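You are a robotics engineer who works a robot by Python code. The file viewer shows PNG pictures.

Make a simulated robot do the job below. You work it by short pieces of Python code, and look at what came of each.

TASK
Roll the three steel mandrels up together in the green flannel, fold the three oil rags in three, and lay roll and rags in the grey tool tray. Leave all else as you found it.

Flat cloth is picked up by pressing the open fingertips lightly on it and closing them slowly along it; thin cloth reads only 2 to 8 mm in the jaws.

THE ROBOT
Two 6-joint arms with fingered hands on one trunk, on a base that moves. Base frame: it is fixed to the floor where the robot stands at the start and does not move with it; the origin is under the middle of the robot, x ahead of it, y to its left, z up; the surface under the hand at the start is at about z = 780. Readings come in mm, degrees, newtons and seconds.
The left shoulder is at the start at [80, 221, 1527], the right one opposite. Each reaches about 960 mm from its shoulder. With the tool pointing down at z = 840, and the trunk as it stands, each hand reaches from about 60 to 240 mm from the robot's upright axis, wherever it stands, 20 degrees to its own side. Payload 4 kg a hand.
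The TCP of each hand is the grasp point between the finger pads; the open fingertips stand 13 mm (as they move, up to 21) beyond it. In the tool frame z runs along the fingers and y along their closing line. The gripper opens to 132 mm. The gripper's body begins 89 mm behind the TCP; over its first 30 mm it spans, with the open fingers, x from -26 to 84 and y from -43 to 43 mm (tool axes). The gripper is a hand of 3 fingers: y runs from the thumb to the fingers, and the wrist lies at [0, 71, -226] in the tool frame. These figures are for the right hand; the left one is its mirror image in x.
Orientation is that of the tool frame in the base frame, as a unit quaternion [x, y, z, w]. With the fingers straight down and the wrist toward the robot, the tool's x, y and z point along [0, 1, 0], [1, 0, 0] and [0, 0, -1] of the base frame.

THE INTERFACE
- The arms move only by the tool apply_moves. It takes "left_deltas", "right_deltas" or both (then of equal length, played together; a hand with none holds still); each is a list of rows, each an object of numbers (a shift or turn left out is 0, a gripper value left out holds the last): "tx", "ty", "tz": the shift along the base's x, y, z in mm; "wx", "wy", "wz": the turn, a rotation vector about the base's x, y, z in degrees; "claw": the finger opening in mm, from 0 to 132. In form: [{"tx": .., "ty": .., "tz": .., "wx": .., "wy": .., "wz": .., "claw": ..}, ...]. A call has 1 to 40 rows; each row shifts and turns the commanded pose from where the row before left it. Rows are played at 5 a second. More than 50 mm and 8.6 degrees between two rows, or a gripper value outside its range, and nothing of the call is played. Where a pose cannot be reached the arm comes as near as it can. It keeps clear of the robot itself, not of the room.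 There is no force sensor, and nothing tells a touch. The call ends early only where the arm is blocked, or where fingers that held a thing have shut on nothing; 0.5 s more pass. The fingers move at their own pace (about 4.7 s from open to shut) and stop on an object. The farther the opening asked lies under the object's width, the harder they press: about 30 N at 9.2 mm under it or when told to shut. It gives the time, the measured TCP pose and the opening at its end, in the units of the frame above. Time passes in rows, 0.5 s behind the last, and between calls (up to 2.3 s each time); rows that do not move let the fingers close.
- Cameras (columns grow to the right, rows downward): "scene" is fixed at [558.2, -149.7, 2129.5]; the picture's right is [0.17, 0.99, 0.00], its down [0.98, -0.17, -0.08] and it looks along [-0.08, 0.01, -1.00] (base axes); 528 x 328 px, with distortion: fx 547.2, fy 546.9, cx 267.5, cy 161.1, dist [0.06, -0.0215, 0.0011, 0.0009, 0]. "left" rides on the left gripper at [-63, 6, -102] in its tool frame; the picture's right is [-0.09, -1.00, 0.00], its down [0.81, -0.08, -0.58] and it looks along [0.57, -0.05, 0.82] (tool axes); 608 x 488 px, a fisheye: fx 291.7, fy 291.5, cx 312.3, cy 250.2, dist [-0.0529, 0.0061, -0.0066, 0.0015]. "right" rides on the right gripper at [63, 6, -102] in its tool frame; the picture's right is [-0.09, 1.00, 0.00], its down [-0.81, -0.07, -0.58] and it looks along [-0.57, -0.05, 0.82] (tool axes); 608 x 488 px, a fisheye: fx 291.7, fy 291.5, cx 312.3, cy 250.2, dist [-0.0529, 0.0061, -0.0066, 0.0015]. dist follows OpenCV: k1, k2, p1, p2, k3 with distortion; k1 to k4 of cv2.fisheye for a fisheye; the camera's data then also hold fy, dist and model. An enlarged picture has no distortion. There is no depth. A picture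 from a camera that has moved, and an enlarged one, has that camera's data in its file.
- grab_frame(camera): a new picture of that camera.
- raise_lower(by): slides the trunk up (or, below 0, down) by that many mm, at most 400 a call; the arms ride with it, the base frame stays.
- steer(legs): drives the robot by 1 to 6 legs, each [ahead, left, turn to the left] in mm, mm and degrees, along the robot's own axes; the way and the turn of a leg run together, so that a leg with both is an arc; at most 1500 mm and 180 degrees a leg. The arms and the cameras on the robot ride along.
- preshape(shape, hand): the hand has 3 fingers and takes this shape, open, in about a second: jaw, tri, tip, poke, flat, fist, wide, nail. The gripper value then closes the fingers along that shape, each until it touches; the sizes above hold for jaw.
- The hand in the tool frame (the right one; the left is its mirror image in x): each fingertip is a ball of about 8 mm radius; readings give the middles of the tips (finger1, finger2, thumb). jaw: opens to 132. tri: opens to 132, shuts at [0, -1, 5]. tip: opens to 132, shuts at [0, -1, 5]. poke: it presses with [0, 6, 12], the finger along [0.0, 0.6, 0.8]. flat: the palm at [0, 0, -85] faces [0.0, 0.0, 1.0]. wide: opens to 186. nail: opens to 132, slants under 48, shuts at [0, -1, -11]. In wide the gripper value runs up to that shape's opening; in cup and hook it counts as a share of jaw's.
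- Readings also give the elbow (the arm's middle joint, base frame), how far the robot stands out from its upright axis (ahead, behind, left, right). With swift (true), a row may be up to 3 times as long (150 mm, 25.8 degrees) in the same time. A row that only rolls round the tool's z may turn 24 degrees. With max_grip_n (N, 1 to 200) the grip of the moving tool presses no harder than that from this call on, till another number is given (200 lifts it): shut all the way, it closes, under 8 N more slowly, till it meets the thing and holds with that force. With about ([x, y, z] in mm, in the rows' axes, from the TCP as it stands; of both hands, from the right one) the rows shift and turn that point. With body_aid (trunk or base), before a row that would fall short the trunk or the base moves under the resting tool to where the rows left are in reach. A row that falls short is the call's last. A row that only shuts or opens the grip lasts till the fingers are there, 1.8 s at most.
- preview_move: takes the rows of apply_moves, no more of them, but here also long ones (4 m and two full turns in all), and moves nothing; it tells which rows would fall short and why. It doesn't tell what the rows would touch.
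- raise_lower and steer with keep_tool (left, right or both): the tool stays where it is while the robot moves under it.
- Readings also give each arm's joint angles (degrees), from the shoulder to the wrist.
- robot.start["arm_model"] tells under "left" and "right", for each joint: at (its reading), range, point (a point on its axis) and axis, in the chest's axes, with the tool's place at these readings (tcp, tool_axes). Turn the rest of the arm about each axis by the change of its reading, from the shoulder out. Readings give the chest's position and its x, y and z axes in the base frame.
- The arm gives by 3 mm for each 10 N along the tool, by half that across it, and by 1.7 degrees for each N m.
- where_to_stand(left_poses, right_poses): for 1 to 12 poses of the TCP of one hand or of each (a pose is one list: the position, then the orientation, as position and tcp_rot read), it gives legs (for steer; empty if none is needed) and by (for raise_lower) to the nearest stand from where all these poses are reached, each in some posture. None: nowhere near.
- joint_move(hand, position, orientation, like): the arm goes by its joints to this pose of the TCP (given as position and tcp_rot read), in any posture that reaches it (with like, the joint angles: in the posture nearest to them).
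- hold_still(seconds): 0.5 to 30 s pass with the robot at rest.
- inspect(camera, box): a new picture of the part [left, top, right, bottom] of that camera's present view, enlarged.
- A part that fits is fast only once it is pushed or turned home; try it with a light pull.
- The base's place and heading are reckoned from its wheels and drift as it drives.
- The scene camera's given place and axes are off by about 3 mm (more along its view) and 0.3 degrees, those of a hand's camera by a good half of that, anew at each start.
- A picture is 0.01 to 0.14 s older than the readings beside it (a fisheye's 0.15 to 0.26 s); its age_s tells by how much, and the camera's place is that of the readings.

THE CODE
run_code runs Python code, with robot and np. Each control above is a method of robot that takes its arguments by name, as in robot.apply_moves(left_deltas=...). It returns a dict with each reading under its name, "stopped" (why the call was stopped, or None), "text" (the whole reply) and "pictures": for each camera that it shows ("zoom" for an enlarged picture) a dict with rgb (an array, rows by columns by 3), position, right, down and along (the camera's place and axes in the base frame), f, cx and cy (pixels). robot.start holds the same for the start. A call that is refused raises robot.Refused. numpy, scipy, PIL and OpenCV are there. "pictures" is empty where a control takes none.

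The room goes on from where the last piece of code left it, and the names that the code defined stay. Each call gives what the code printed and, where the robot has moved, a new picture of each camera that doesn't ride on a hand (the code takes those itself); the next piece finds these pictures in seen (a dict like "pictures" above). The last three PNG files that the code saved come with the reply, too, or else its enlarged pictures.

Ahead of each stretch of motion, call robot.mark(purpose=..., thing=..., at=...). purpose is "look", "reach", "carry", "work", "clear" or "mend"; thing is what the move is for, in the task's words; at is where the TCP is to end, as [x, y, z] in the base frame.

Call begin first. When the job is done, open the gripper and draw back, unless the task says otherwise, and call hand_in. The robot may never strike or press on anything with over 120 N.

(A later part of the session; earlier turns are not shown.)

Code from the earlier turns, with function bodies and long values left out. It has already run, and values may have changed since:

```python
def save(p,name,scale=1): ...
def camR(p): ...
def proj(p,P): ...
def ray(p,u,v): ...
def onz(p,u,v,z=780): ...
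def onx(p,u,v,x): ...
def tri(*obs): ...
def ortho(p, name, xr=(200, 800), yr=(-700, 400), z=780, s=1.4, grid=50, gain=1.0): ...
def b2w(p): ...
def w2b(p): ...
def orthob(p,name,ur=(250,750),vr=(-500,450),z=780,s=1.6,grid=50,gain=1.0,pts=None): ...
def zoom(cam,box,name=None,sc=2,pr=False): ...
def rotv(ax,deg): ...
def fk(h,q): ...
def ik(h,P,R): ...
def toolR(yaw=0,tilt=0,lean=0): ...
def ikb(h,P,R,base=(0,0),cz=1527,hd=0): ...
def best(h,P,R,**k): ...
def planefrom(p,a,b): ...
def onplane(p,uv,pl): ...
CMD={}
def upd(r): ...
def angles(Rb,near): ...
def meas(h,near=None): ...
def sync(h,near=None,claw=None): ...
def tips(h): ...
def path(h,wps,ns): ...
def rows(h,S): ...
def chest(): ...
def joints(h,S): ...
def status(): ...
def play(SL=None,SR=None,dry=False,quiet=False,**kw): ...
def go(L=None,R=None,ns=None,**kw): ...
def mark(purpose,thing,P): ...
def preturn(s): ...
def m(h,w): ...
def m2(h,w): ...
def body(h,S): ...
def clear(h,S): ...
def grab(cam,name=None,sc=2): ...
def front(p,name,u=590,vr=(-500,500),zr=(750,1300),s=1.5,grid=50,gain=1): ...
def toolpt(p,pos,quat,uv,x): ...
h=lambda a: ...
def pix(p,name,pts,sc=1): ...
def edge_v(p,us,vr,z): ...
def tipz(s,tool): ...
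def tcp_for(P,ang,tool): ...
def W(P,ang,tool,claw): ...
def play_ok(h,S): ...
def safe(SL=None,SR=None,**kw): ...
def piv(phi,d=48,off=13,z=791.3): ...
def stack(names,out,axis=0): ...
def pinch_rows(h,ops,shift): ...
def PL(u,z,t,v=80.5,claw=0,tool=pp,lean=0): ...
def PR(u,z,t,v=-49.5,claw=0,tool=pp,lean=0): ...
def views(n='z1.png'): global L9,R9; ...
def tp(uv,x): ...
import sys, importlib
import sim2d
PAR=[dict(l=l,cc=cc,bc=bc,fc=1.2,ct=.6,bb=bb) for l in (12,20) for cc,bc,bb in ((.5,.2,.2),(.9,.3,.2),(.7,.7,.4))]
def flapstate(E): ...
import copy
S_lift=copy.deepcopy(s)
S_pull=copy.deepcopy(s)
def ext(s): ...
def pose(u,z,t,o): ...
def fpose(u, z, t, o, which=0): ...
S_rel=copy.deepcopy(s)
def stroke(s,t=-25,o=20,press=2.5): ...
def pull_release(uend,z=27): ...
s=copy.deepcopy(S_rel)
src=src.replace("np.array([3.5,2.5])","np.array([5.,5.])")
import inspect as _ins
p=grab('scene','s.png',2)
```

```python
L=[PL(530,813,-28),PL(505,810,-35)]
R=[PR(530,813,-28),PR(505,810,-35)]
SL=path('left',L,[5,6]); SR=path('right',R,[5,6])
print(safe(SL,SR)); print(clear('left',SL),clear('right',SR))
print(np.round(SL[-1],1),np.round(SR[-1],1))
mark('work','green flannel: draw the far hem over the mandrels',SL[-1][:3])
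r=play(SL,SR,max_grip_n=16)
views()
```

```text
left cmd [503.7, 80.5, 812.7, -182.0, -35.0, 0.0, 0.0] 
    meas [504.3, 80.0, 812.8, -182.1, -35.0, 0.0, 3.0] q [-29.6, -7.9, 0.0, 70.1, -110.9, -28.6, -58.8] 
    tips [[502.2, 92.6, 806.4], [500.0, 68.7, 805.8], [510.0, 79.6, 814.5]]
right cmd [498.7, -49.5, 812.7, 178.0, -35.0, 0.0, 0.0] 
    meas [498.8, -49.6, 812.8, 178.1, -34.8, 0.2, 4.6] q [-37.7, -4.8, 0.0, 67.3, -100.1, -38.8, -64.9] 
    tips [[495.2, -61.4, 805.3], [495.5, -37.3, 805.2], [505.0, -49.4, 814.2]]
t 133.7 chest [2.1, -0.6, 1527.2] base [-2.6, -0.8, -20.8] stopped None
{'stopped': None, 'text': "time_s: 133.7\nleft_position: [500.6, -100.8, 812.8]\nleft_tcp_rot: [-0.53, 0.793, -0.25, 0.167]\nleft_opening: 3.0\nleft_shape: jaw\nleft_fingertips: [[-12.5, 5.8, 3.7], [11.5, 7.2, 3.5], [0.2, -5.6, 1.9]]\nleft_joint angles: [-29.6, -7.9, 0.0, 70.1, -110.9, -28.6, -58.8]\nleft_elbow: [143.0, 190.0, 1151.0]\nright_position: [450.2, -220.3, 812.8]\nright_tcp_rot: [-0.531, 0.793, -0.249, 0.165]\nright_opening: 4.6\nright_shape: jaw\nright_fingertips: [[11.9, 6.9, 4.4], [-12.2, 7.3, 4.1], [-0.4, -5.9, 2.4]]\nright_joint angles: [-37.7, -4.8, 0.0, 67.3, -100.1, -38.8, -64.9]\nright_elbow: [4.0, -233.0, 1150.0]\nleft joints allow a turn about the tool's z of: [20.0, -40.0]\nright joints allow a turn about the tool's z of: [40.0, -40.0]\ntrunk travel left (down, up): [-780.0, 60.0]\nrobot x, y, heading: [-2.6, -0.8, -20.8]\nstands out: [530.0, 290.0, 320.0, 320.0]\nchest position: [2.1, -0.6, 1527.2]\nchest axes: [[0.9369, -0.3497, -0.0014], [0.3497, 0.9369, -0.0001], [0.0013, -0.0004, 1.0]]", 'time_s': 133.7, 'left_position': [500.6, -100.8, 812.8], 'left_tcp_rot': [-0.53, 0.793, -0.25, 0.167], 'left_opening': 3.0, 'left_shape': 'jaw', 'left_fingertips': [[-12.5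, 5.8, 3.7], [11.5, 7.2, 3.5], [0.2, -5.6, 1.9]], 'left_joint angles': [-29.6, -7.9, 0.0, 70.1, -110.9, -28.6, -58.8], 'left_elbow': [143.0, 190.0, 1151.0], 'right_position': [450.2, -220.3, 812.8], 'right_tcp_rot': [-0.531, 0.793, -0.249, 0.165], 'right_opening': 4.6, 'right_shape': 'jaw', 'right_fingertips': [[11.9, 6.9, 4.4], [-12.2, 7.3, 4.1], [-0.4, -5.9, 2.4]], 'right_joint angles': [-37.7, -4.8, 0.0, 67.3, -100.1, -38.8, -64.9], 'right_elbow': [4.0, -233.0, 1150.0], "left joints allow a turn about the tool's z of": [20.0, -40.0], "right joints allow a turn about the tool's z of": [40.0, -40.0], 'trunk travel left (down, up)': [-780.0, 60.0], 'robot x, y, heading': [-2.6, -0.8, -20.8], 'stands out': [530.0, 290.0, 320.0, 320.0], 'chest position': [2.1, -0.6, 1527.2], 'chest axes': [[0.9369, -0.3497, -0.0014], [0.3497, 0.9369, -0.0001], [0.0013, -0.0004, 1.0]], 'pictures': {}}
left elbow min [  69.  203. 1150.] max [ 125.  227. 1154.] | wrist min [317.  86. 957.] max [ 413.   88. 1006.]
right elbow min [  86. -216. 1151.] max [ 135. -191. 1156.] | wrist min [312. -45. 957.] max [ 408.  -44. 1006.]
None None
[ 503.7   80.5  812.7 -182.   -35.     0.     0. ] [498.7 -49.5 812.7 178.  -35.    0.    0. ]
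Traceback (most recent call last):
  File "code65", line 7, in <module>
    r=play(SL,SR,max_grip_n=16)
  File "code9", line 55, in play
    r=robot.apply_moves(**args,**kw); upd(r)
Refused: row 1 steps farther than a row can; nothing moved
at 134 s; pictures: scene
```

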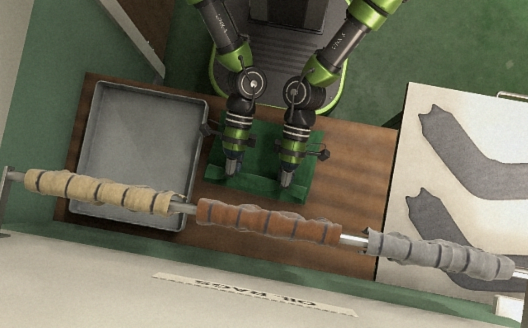

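```python
print(np.round(CMD['left'],1),np.round(CMD['right'],1))
views()
p=zoom('scene',[180,120,340,230],'s.png',1)
```

```text
[ 503.7   80.5  812.7 -182.   -35.     0.     0. ] [498.7 -49.5 812.7 178.  -35.    0.    0. ]
at 134 s; pictures: z1.png, z2.png, s.png
```

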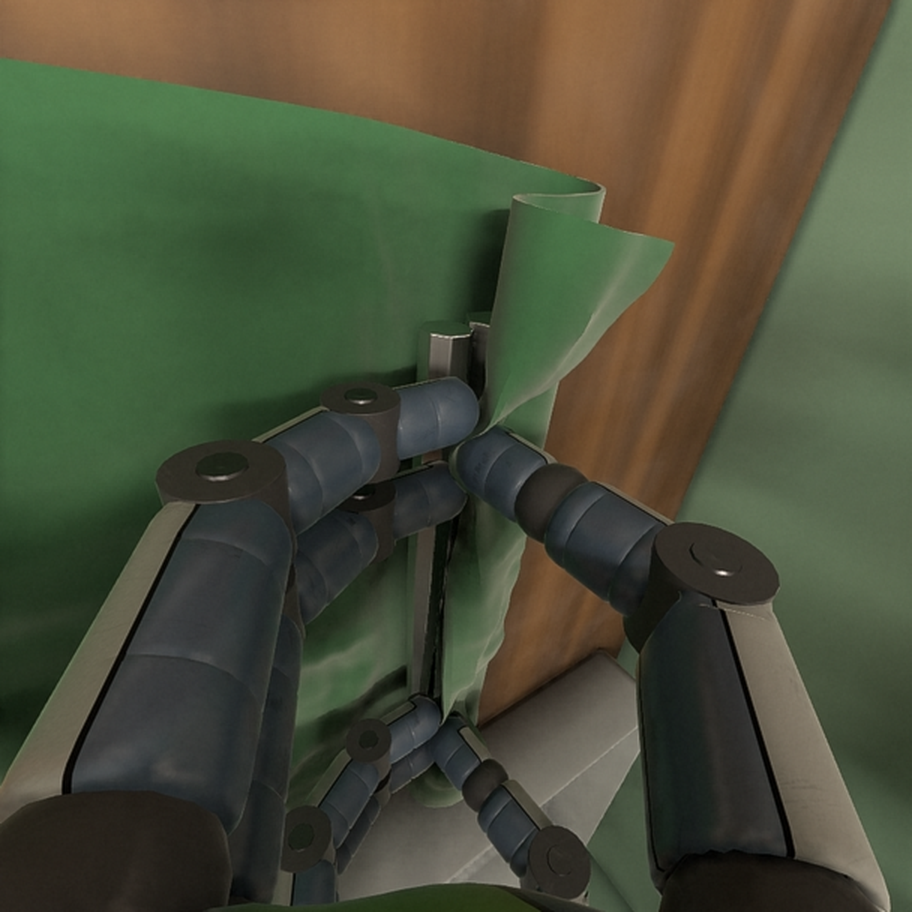

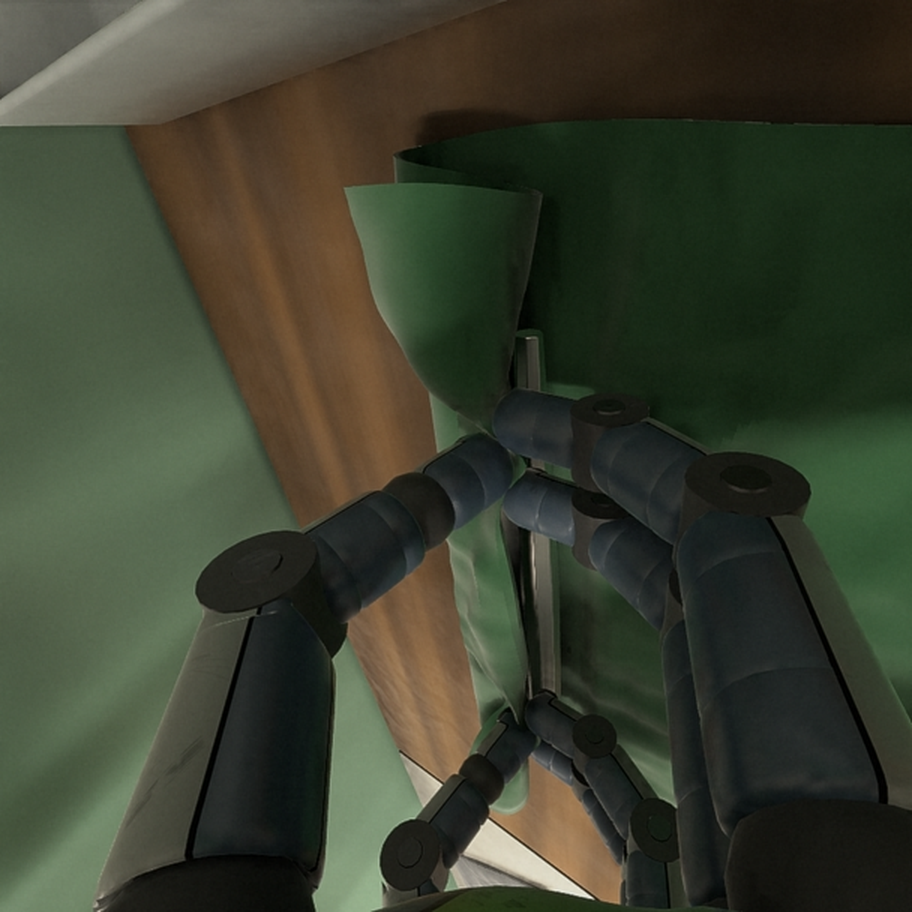

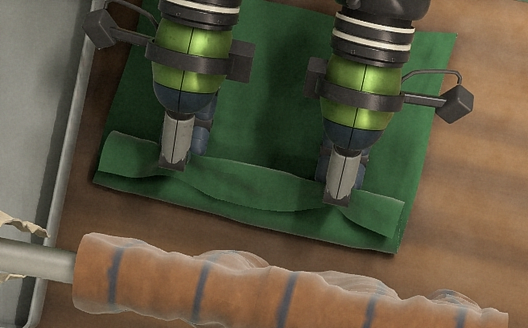

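```python
pz=zoom('scene',[180,120,340,230])
orthob(pz,'o.png',ur=(300,620),vr=(-170,190),z=783,s=2.6,grid=20,gain=1.3)
pl=grab('left'); pr=grab('right')
orthob(pl,'ol.png',ur=(330,600),vr=(-20,190),z=783,s=3.5,grid=20,gain=1.3)
orthob(pr,'or.png',ur=(330,600),vr=(-160,50),z=783,s=3.5,grid=20,gain=1.6)
```

```text
at 134 s; pictures: o.png, ol.png, or.png
```

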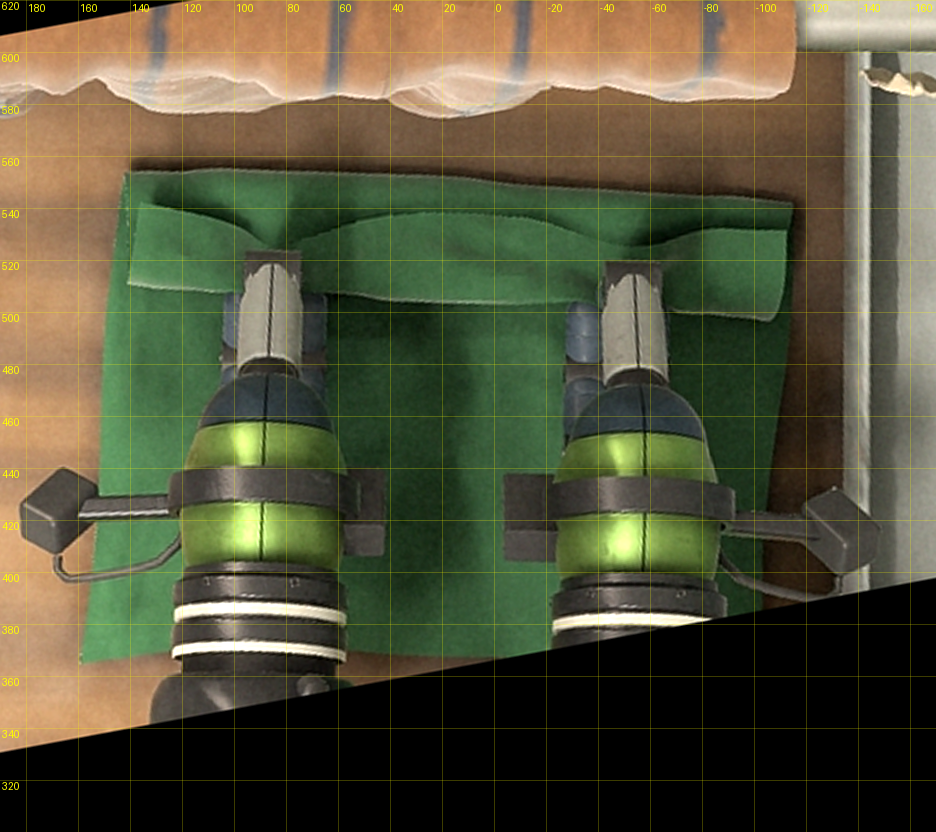

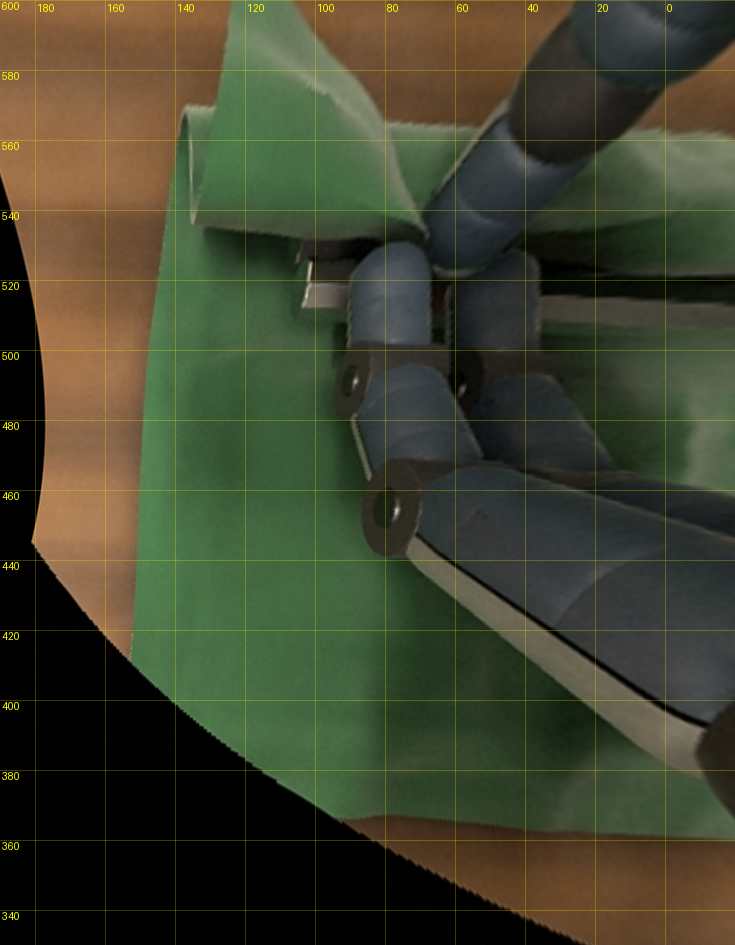

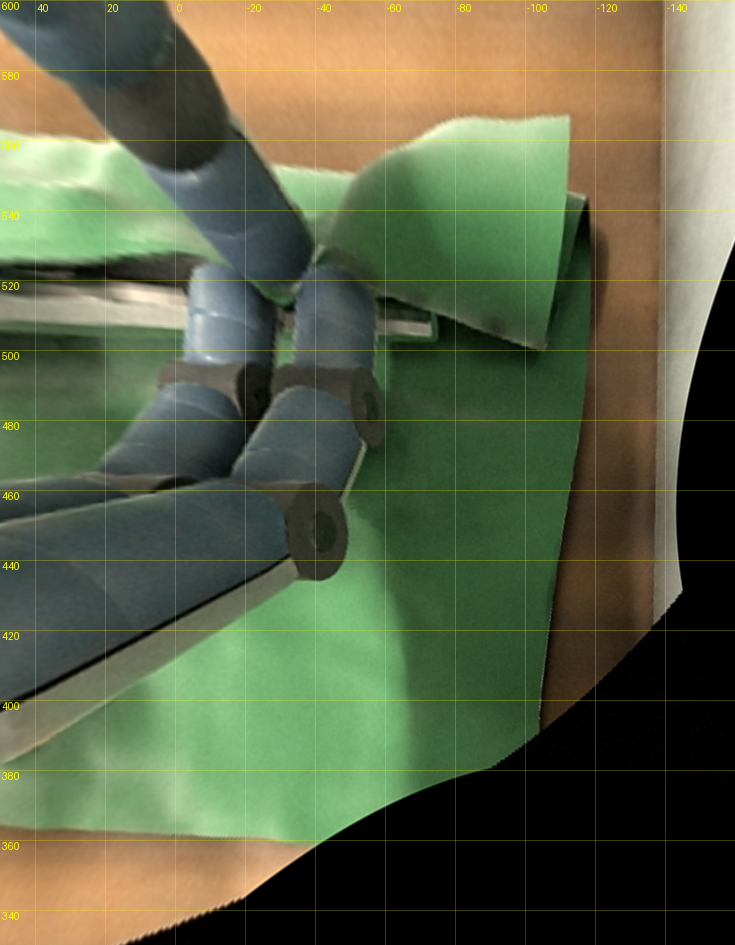

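```python
import time,copy,os
print(os.cpu_count())
print(PAR)
print(pose(505,810,-35,0), fpose(505,810,-35,20,0), fpose(505,810,-35,20,1))
print(S_lift.hcur, S_lift.B, len(S_lift.frames))
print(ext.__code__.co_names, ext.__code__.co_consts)
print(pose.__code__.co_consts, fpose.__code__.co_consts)
t0=time.time()
s=copy.deepcopy(S_lift); s.frames=[]
o0=s.hcur[:,3]
def hp(u,z,t,o): return np.array(pose(u,z,t,o),float)
print(s.hcur[0], pose(555,812,-18,o0[0]))
```

```text
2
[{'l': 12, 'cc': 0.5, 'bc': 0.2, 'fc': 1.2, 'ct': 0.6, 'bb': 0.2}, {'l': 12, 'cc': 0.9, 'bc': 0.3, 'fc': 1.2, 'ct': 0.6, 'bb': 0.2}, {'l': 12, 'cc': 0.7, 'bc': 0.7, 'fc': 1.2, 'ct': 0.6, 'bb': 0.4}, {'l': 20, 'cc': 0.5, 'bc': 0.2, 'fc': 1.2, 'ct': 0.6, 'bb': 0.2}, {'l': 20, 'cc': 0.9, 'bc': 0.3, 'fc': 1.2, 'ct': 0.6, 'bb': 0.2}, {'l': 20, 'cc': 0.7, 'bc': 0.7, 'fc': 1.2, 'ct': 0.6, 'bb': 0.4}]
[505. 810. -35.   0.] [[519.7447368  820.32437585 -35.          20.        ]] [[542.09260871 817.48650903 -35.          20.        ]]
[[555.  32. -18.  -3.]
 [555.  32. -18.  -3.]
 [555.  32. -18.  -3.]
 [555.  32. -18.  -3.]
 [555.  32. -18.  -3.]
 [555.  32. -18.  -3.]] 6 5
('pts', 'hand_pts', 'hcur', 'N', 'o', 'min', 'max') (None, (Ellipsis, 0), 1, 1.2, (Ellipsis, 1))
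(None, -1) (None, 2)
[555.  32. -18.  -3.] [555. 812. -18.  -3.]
at 134 s; pictures: none, as the robot has not moved
```

```python
t0=time.time()
s=copy.deepcopy(S_lift); s.frames=[]
s.run([(0.35,[530,33,-28,-3]),(0.4,[505,30,-35,-3])])
S_now=copy.deepcopy(s)
s.run([(0.3,[503,28,-35,14]),(0.3,[485,28,-35,24]),(0.35,[460,30,-35,30]),(0.3,[445,50,-35,30]),(0.5,[445,60,-35,30])])
s.draw('a.png',sc=1.8,Wd=130,H=60); print(time.time()-t0, s.wind())
```

```text
4.54077672958374 [0.73 0.68 0.99 0.98 1.02 0.51]
at 134 s; pictures: a.png
```

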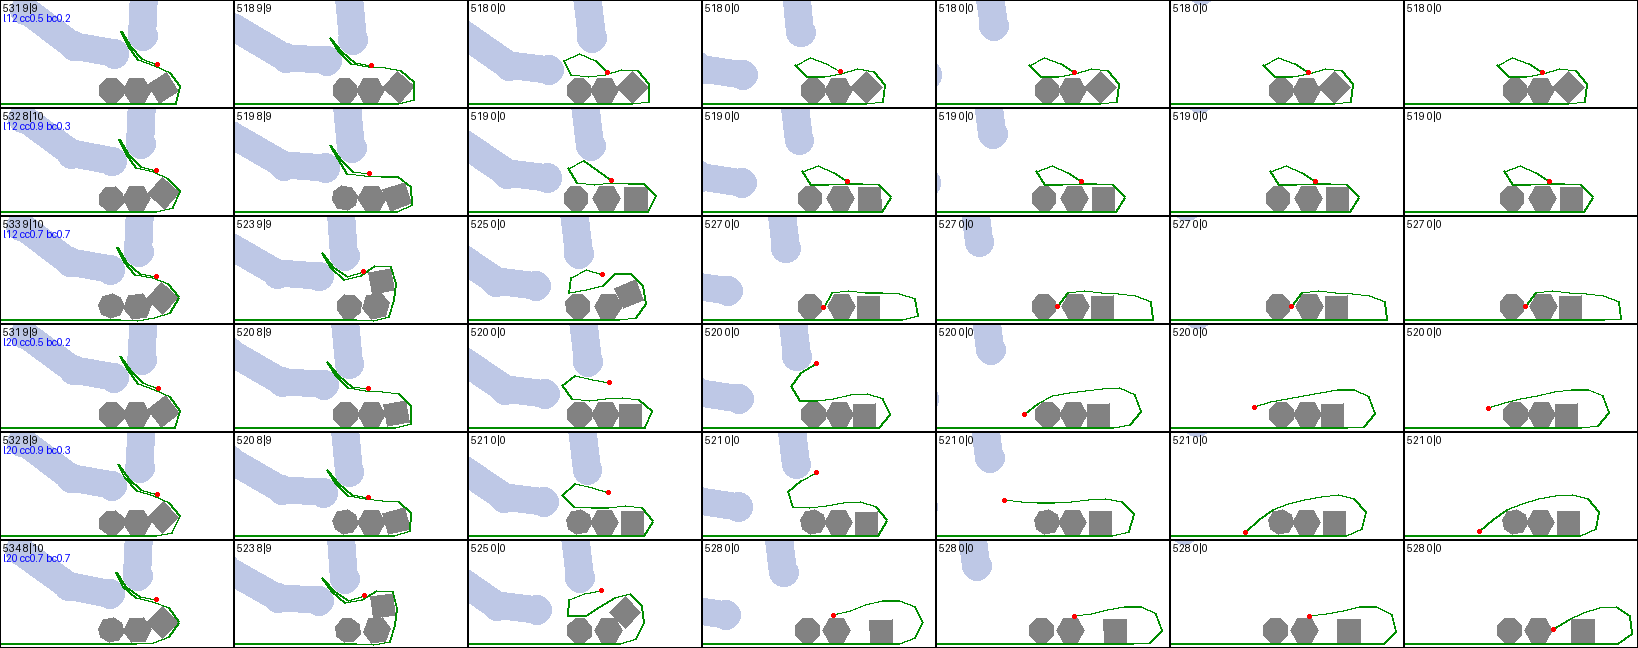

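```python
def setpar(s,pars):
    s2=Sim(pars,s.x[[3]*len(pars)],s.bp[[3]*len(pars)])
    s2.hcur=s.hcur[[3]*len(pars)].copy(); s2.d=s.d[[3]*len(pars)].copy()
    s2.ft=np.tile(s.ft.reshape(s.B,-1)[3],len(pars)).copy()
    return s2
P2=[dict(l=l,cc=cc,bc=.2,fc=1.2,ct=.6,bb=.2) for l,cc in [(11,.7),(14,.7),(17,.7),(20,.7),(24,.7),(28,.7)]]
s=setpar(S_now,P2)
s.run([(0.3,[505,30,-35,-3])]); S_now2=copy.deepcopy(s)
s.run([(0.4,[506,30,-28,24]),(0.5,[505,29,-12,62]),(0.5,[505,27,-6,62]),(0.4,[480,27,-4,58]),(0.4,[450,26,-4,48]),(0.5,[410,26,-4,36]),(0.5,[400,26,-4,36])])
s.draw('a.png',sc=1.6,Wd=130,H=60); print(s.wind())
```

```text
[1.01 1.01 1.01 1.01 1.02 0.91]
at 134 s; pictures: a.png
```

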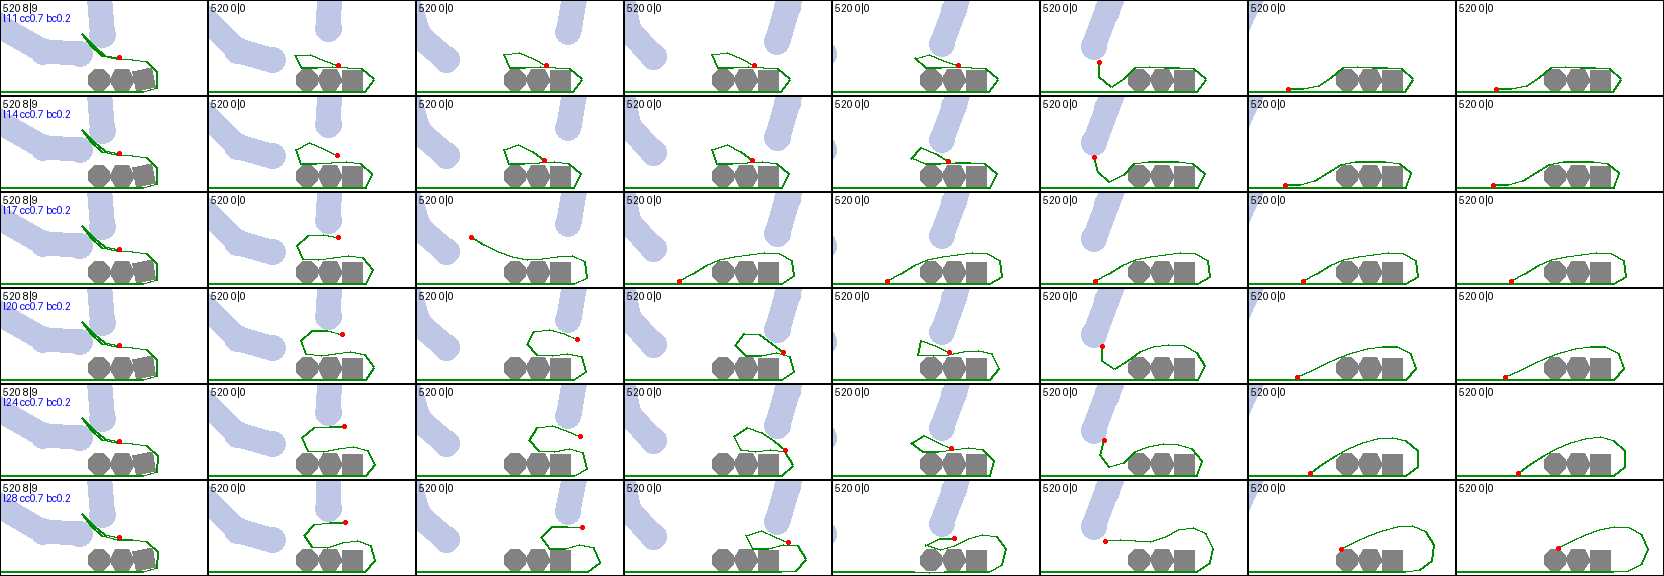

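```python
L=[PL(506,811,-26,claw=26),PL(505,811,-12,claw=62)]
R=[PR(506,811,-26,claw=26),PR(505,811,-12,claw=62)]
SL=path('left',L,[5,6]); SR=path('right',R,[5,6])
mark('clear','green flannel: let the hem fall over the mandrels',SL[-1][:3])
r=safe(SL,SR)
views()
pz=zoom('scene',[180,120,340,230])
orthob(pz,'o.png',ur=(340,620),vr=(-170,190),z=790,s=2.6,grid=20,gain=1.3)
```

```text
left cmd [504.9, 80.5, 814.0, -182.0, -12.0, 0.0, 62.0] 
    meas [505.5, 79.8, 814.0, -182.2, -12.2, -0.4, 61.8] q [-24.1, -3.0, 0.0, 77.1, -37.9, -29.4, -132.2] 
    tips [[468.7, 93.2, 800.6], [467.9, 68.8, 801.1], [545.6, 78.7, 818.2]]
right cmd [499.9, -49.5, 814.0, 178.0, -12.0, 0.0, 62.0] 
    meas [499.3, -50.2, 814.2, 177.9, -11.7, -0.0, 61.3] q [-30.1, -1.0, 0.0, 75.1, -45.5, -35.9, -119.3] 
    tips [[463.4, -60.6, 801.3], [463.2, -37.2, 800.2], [539.1, -51.8, 818.5]]
t 136.4 chest [2.4, -0.8, 1527.2] base [-2.6, -0.8, -20.8] stopped None
at 136 s; pictures: scene, z1.png, z2.png, o.png
```

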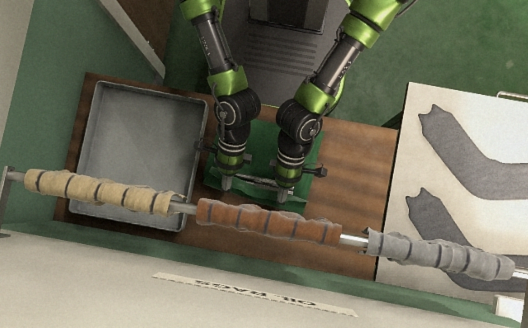

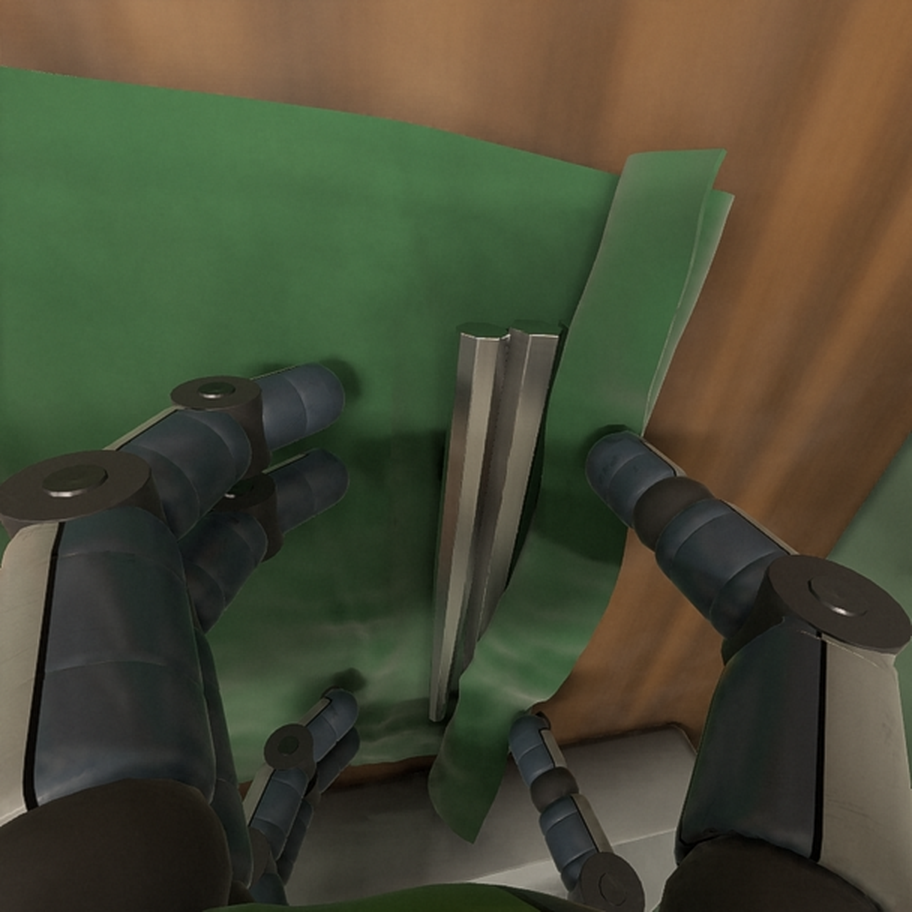

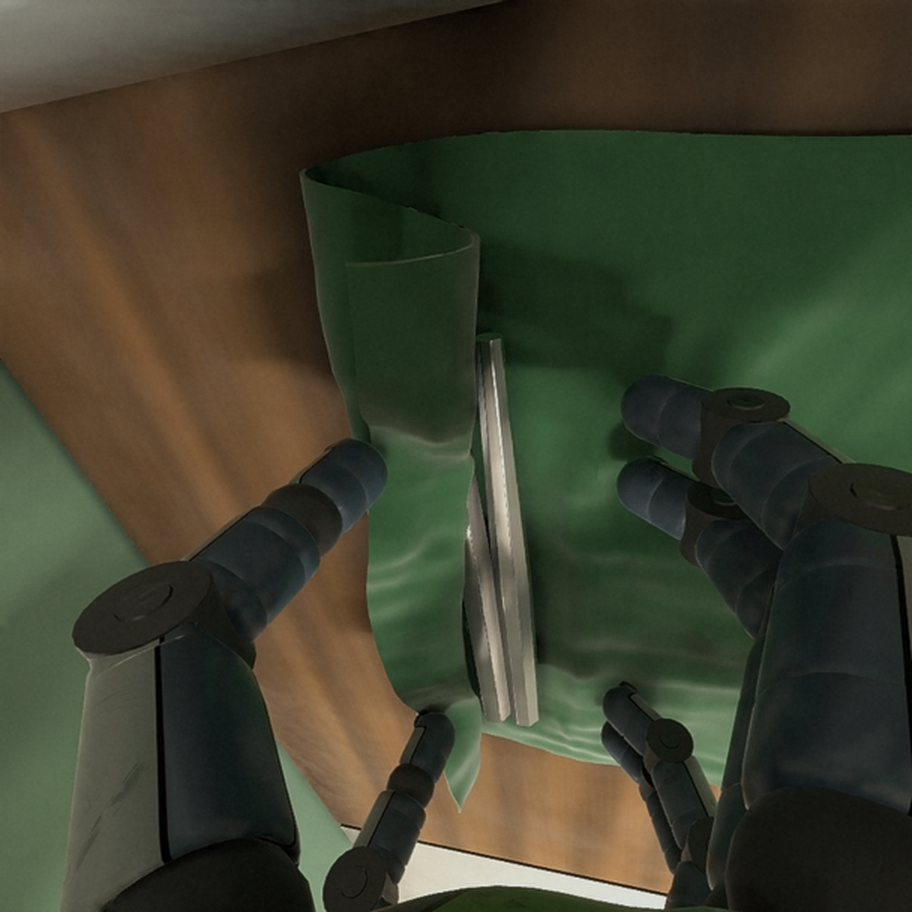

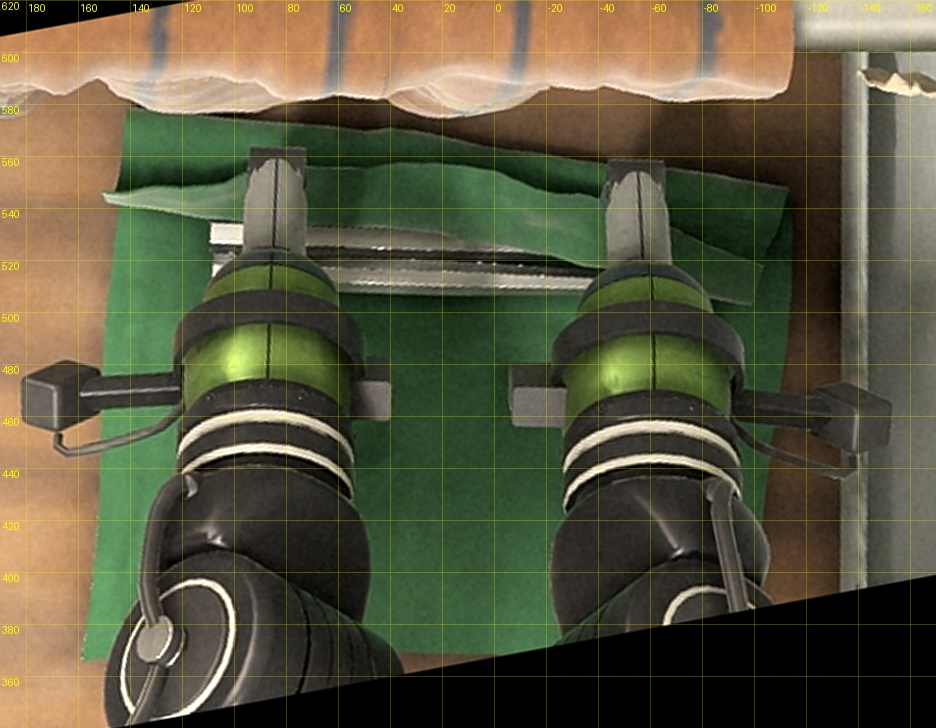

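```python
pl=grab('left'); pr=grab('right')
zl=zoom('left',[300,60,520,240],'z1.png',2)
zr=zoom('right',[140,60,360,240],'z2.png',2)
zs=zoom('scene',[195,155,325,225],'s.png',2)
print(zl['rgb'].shape,zs['rgb'].shape)
```

```text
(608, 608, 3) (328, 528, 3)
at 136 s; pictures: z1.png, z2.png, s.png
```

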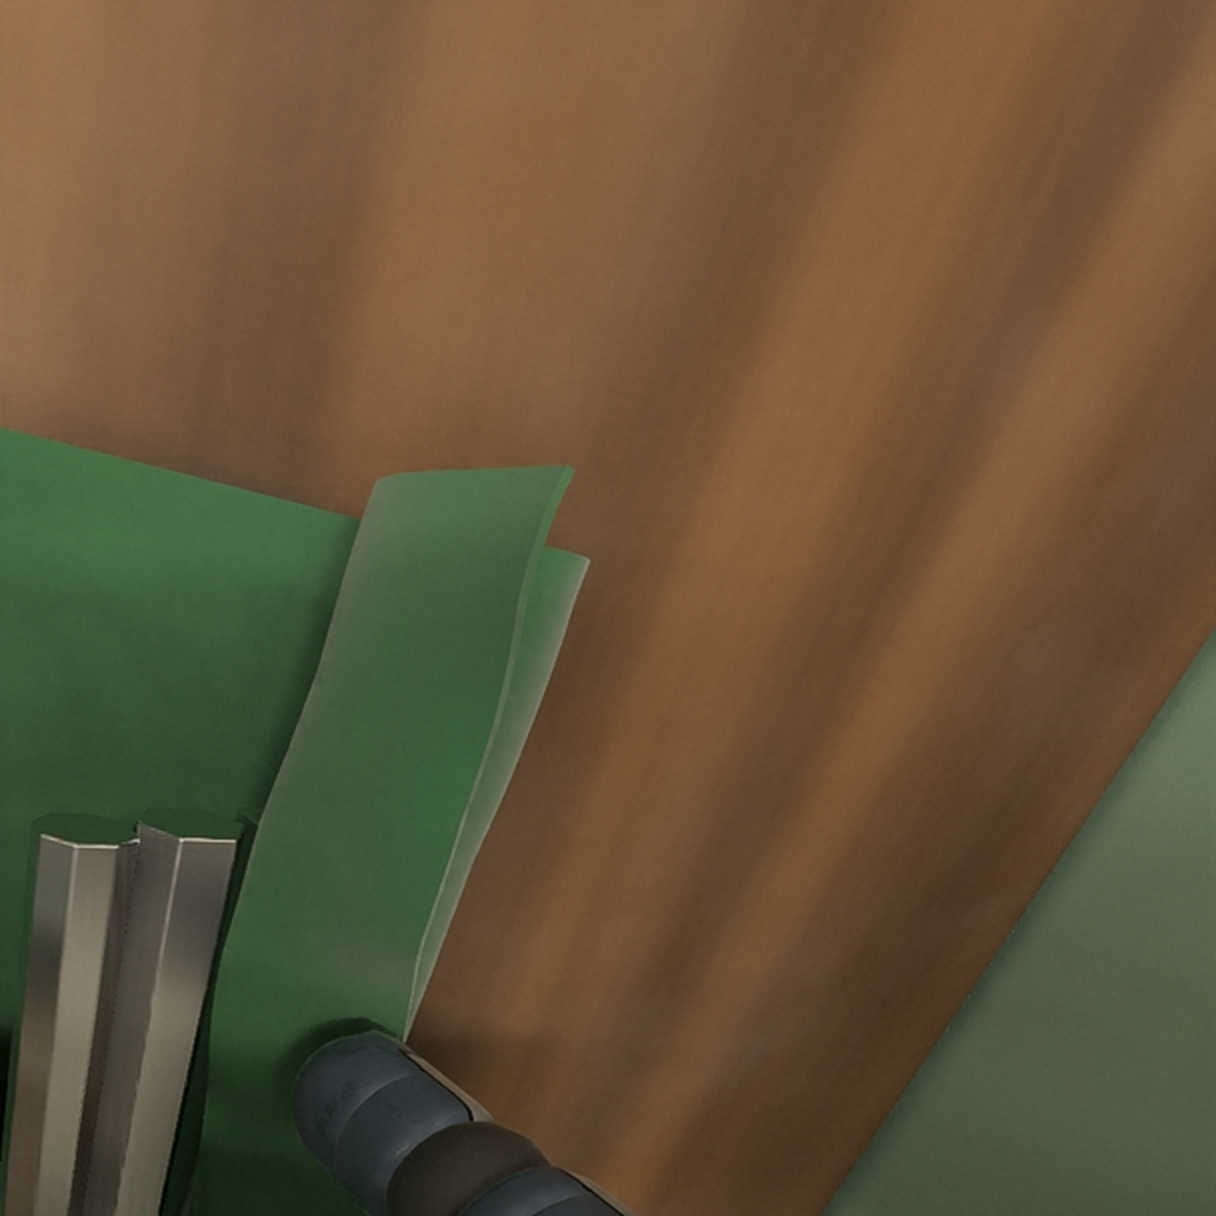

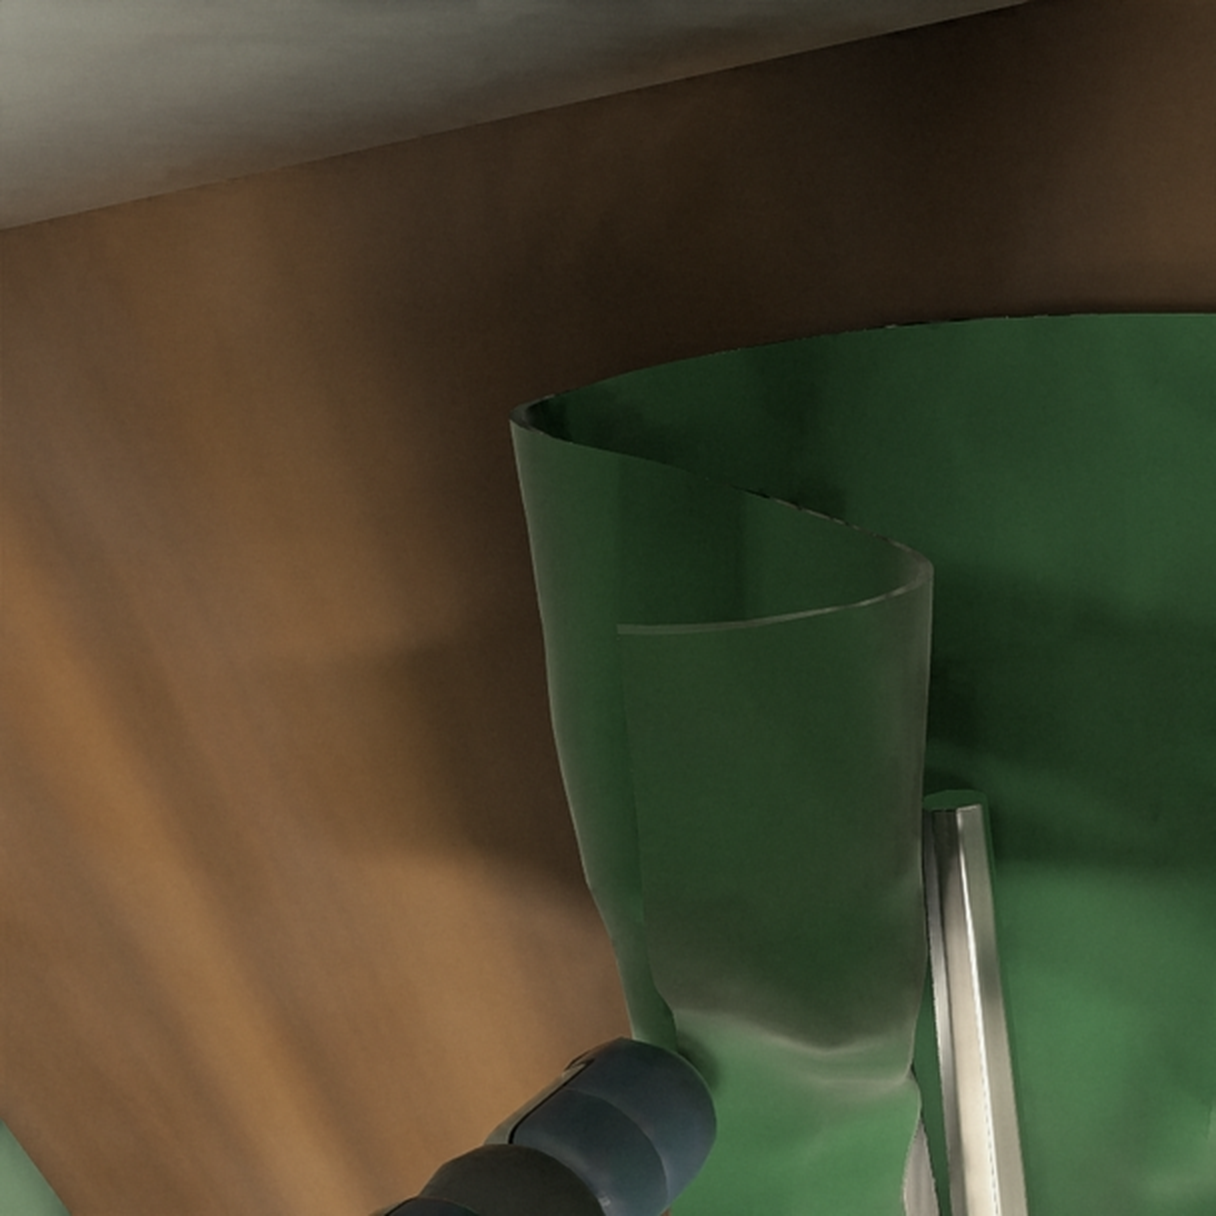

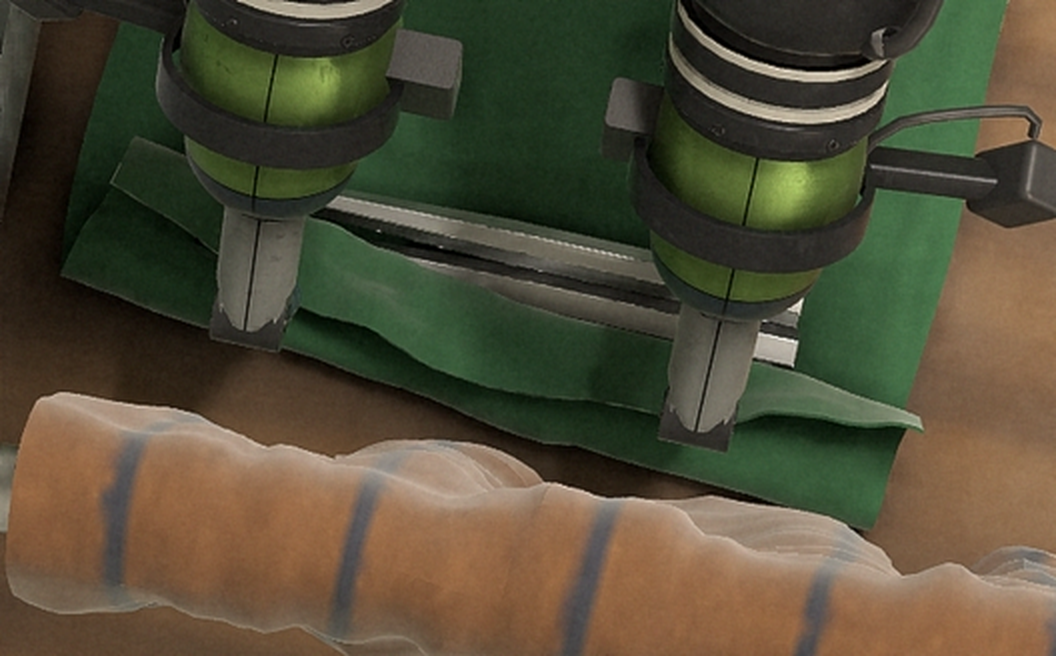

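```python
def T2(p1,a,p2,b):
    return tri((p1,a[0]/2,a[1]/2),(p2,b[0]/2,b[1]/2))
for nm,p1,a,b in [('Rcorner',zr,(618,628),(110,185)),('Rfront',zr,(932,572),(135,137)),('Rrear',zr,(512,420),(62,273)),('Lcorner',zl,(572,468),(922,430)),('Lrear',zl,(590,560),(872,530)),('Lfront',zl,(378,482),(903,416))]:
    try:
        o=T2(p1,a,zs,b); print(nm,o, )
    except Exception as e: print(nm,e)
print(w2b(np.array([500.6,-100.8,812.8])))
```

```text
Rcorner (array([ 452.83559576, -275.0418781 ,  822.54406159]), [np.float64(0.6210924045083935), np.float64(0.6210924045084685)])
Rfront (array([ 437.18436518, -267.5428488 ,  790.63399465]), [np.float64(0.13896212392140997), np.float64(0.13896212392147791)])
Rrear (array([ 473.1920237 , -298.31754518,  783.56249777]), [np.float64(1.572079805165555), np.float64(1.5720798051655802)])
Lcorner (array([564.05179211, -52.4289312 , 821.98163735]), [np.float64(0.9553074384942877), np.float64(0.9553074384943736)])
Lrear (array([590.82929289, -70.3340967 , 787.65356554]), [np.float64(1.435591668577502), np.float64(1.4355916685774912)])
Lfront (array([559.6579122 , -53.96197645, 794.28147119]), [np.float64(0.4157915703141568), np.float64(0.41579157031413855)])
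[504.33942631  80.01714235 812.8       ]
at 136 s; pictures: none, as the robot has not moved
```

```python
src2=open('sim2d.py').read().replace("M=s.kb*th*(1+(th/2.6)**8)","M=s.kb*np.sin(th)")
ns2={}; exec(src2,ns2); Sim2=ns2['Sim']; res2=ns2['resample']
def mk(N,ls,pts,bars,cc=.7,bc=.2):
    pars=[dict(l=l,cc=cc,bc=bc,fc=1.2,ct=.6,bb=.2) for l in ls]
    return Sim2(pars,res2(pts,N=N),np.array(bars,float),N=N)
print(S_now2.bp[3]); print(np.round(S_now2.x[3][-13:],1))
def init_pinch(N,ls,**k):
    h=283/(N-1); nh=max(1,round(33/h))
    ap=np.array([503.,33]); d=np.array([.85,-.35]); d/=np.linalg.norm(d)
    end=ap+np.array([.9,-.42])*nh*h+np.array([0,1.5])
    pts=[end,ap,(530,17),(550,16.5),(552.5,12),(552.5,.75),(200,.75)]
    s=mk(N,ls,pts,[[544,7.8,0],[529.5,8.25,0],[514.5,8.1,0]],**k); s.hcur=np.tile([505.,30,-35,3],(len(ls),1)); return s
for N,nm in [(13,'a.png'),(18,'b.png')]:
    s=init_pinch(N,[12,16,20,24,28,34])
    s.run([(0.2,[505,30,-35,-1]),(0.5,[506,30,-26,26]),(0.6,[505,30,-12,62]),(0.3,[505,30,-12,62]),(0.5,[505,27,-6,62]),(0.4,[480,27,-4,58]),(0.4,[450,26,-4,48]),(0.5,[410,26,-4,36]),(0.5,[400,26,-4,36])])
    s.draw(nm,sc=1.4,Wd=130,H=60)
```

```text
[[ 5.37945048e+02  8.50308269e+00  2.00663839e-01]
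 [ 5.24003688e+02  8.08352864e+00 -2.69399354e-03]
 [ 5.09815982e+02  7.96280910e+00  8.12325880e-03]]
[[527.8   0.6]
 [537.2   0.7]
 [546.3   3.2]
 [546.5  12.7]
 [539.8  19.3]
 [530.3  20.2]
 [520.9  20.8]
 [511.6  22.6]
 [504.8  29.2]
 [499.6  36.9]
 [506.   29.7]
 [513.3  23.8]
 [522.6  22.2]]
at 136 s; pictures: a.png, b.png
```

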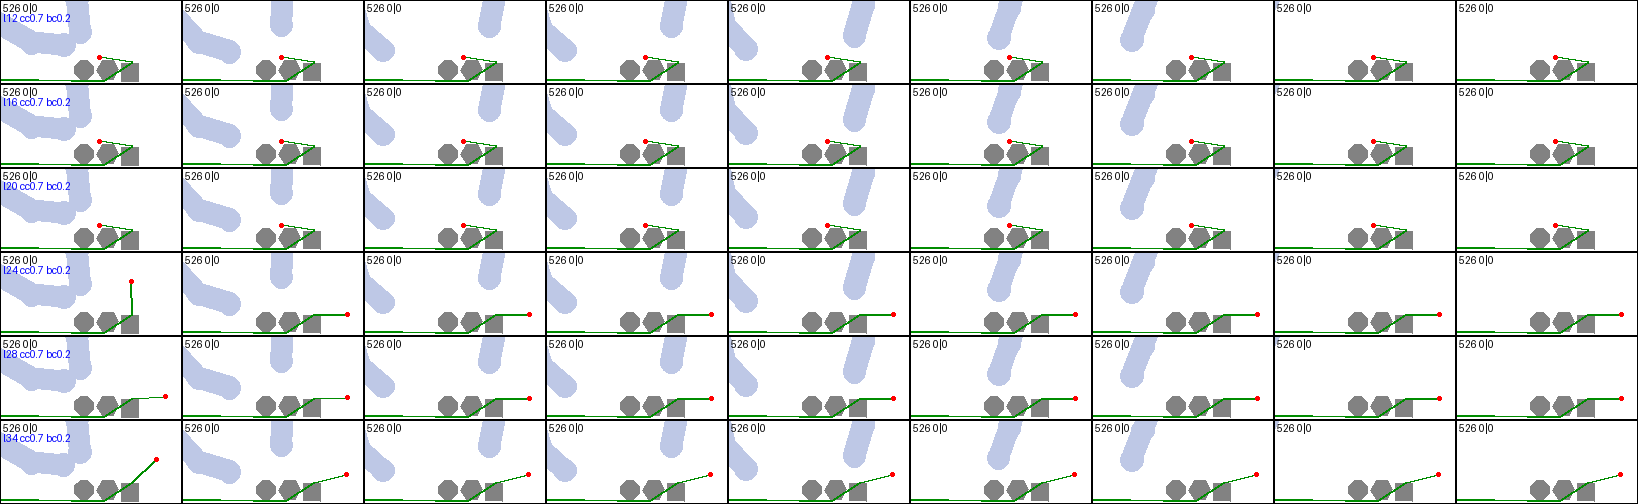

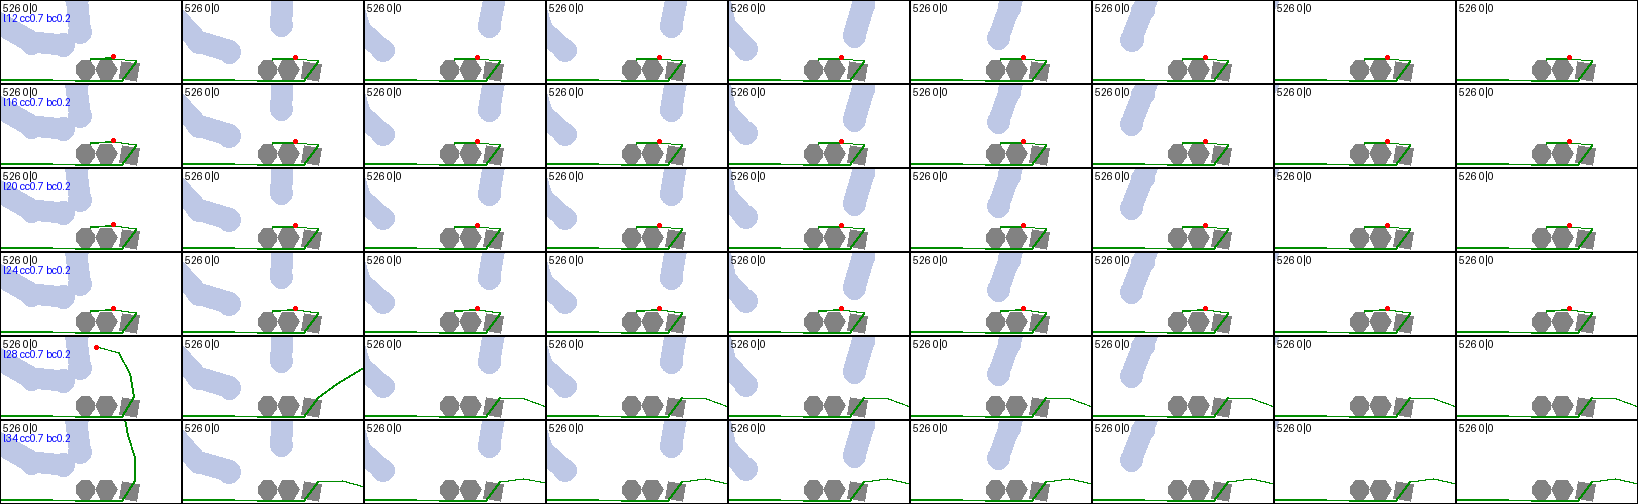

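```python
L=[PL(502,836,-12,claw=62)]
R=[PR(504,836,-12,claw=62)]
SL=path('left',L,[5]); SR=path('right',R,[5])
mark('clear','green flannel: free the hem',SL[-1][:3])
r=safe(SL,SR)
views()
pz=zoom('scene',[180,120,340,230])
orthob(pz,'o.png',ur=(340,620),vr=(-170,190),z=790,s=2.6,grid=20,gain=1.3)
```

```text
left cmd [501.9, 80.5, 839.0, -182.0, -12.0, 0.0, 62.0] 
    meas [502.3, 80.1, 838.4, -182.1, -12.1, -0.3, 61.8] q [-24.4, -4.8, 0.0, 83.3, -33.8, -33.2, -136.9] 
    tips [[465.4, 93.4, 825.1], [464.7, 69.0, 825.6], [542.4, 79.1, 842.5]]
right cmd [498.9, -49.5, 839.0, 178.0, -12.0, 0.0, 62.0] 
    meas [498.2, -50.2, 838.9, 177.9, -11.7, -0.0, 61.3] q [-30.2, -2.6, 0.0, 81.2, -41.6, -39.2, -124.3] 
    tips [[461.0, -60.4, 826.1], [462.2, -37.2, 824.9], [538.1, -51.8, 843.2]]
t 137.9 chest [2.4, -0.8, 1527.2] base [-2.6, -0.8, -20.8] stopped None
at 138 s; pictures: scene, z1.png, z2.png, o.png
```

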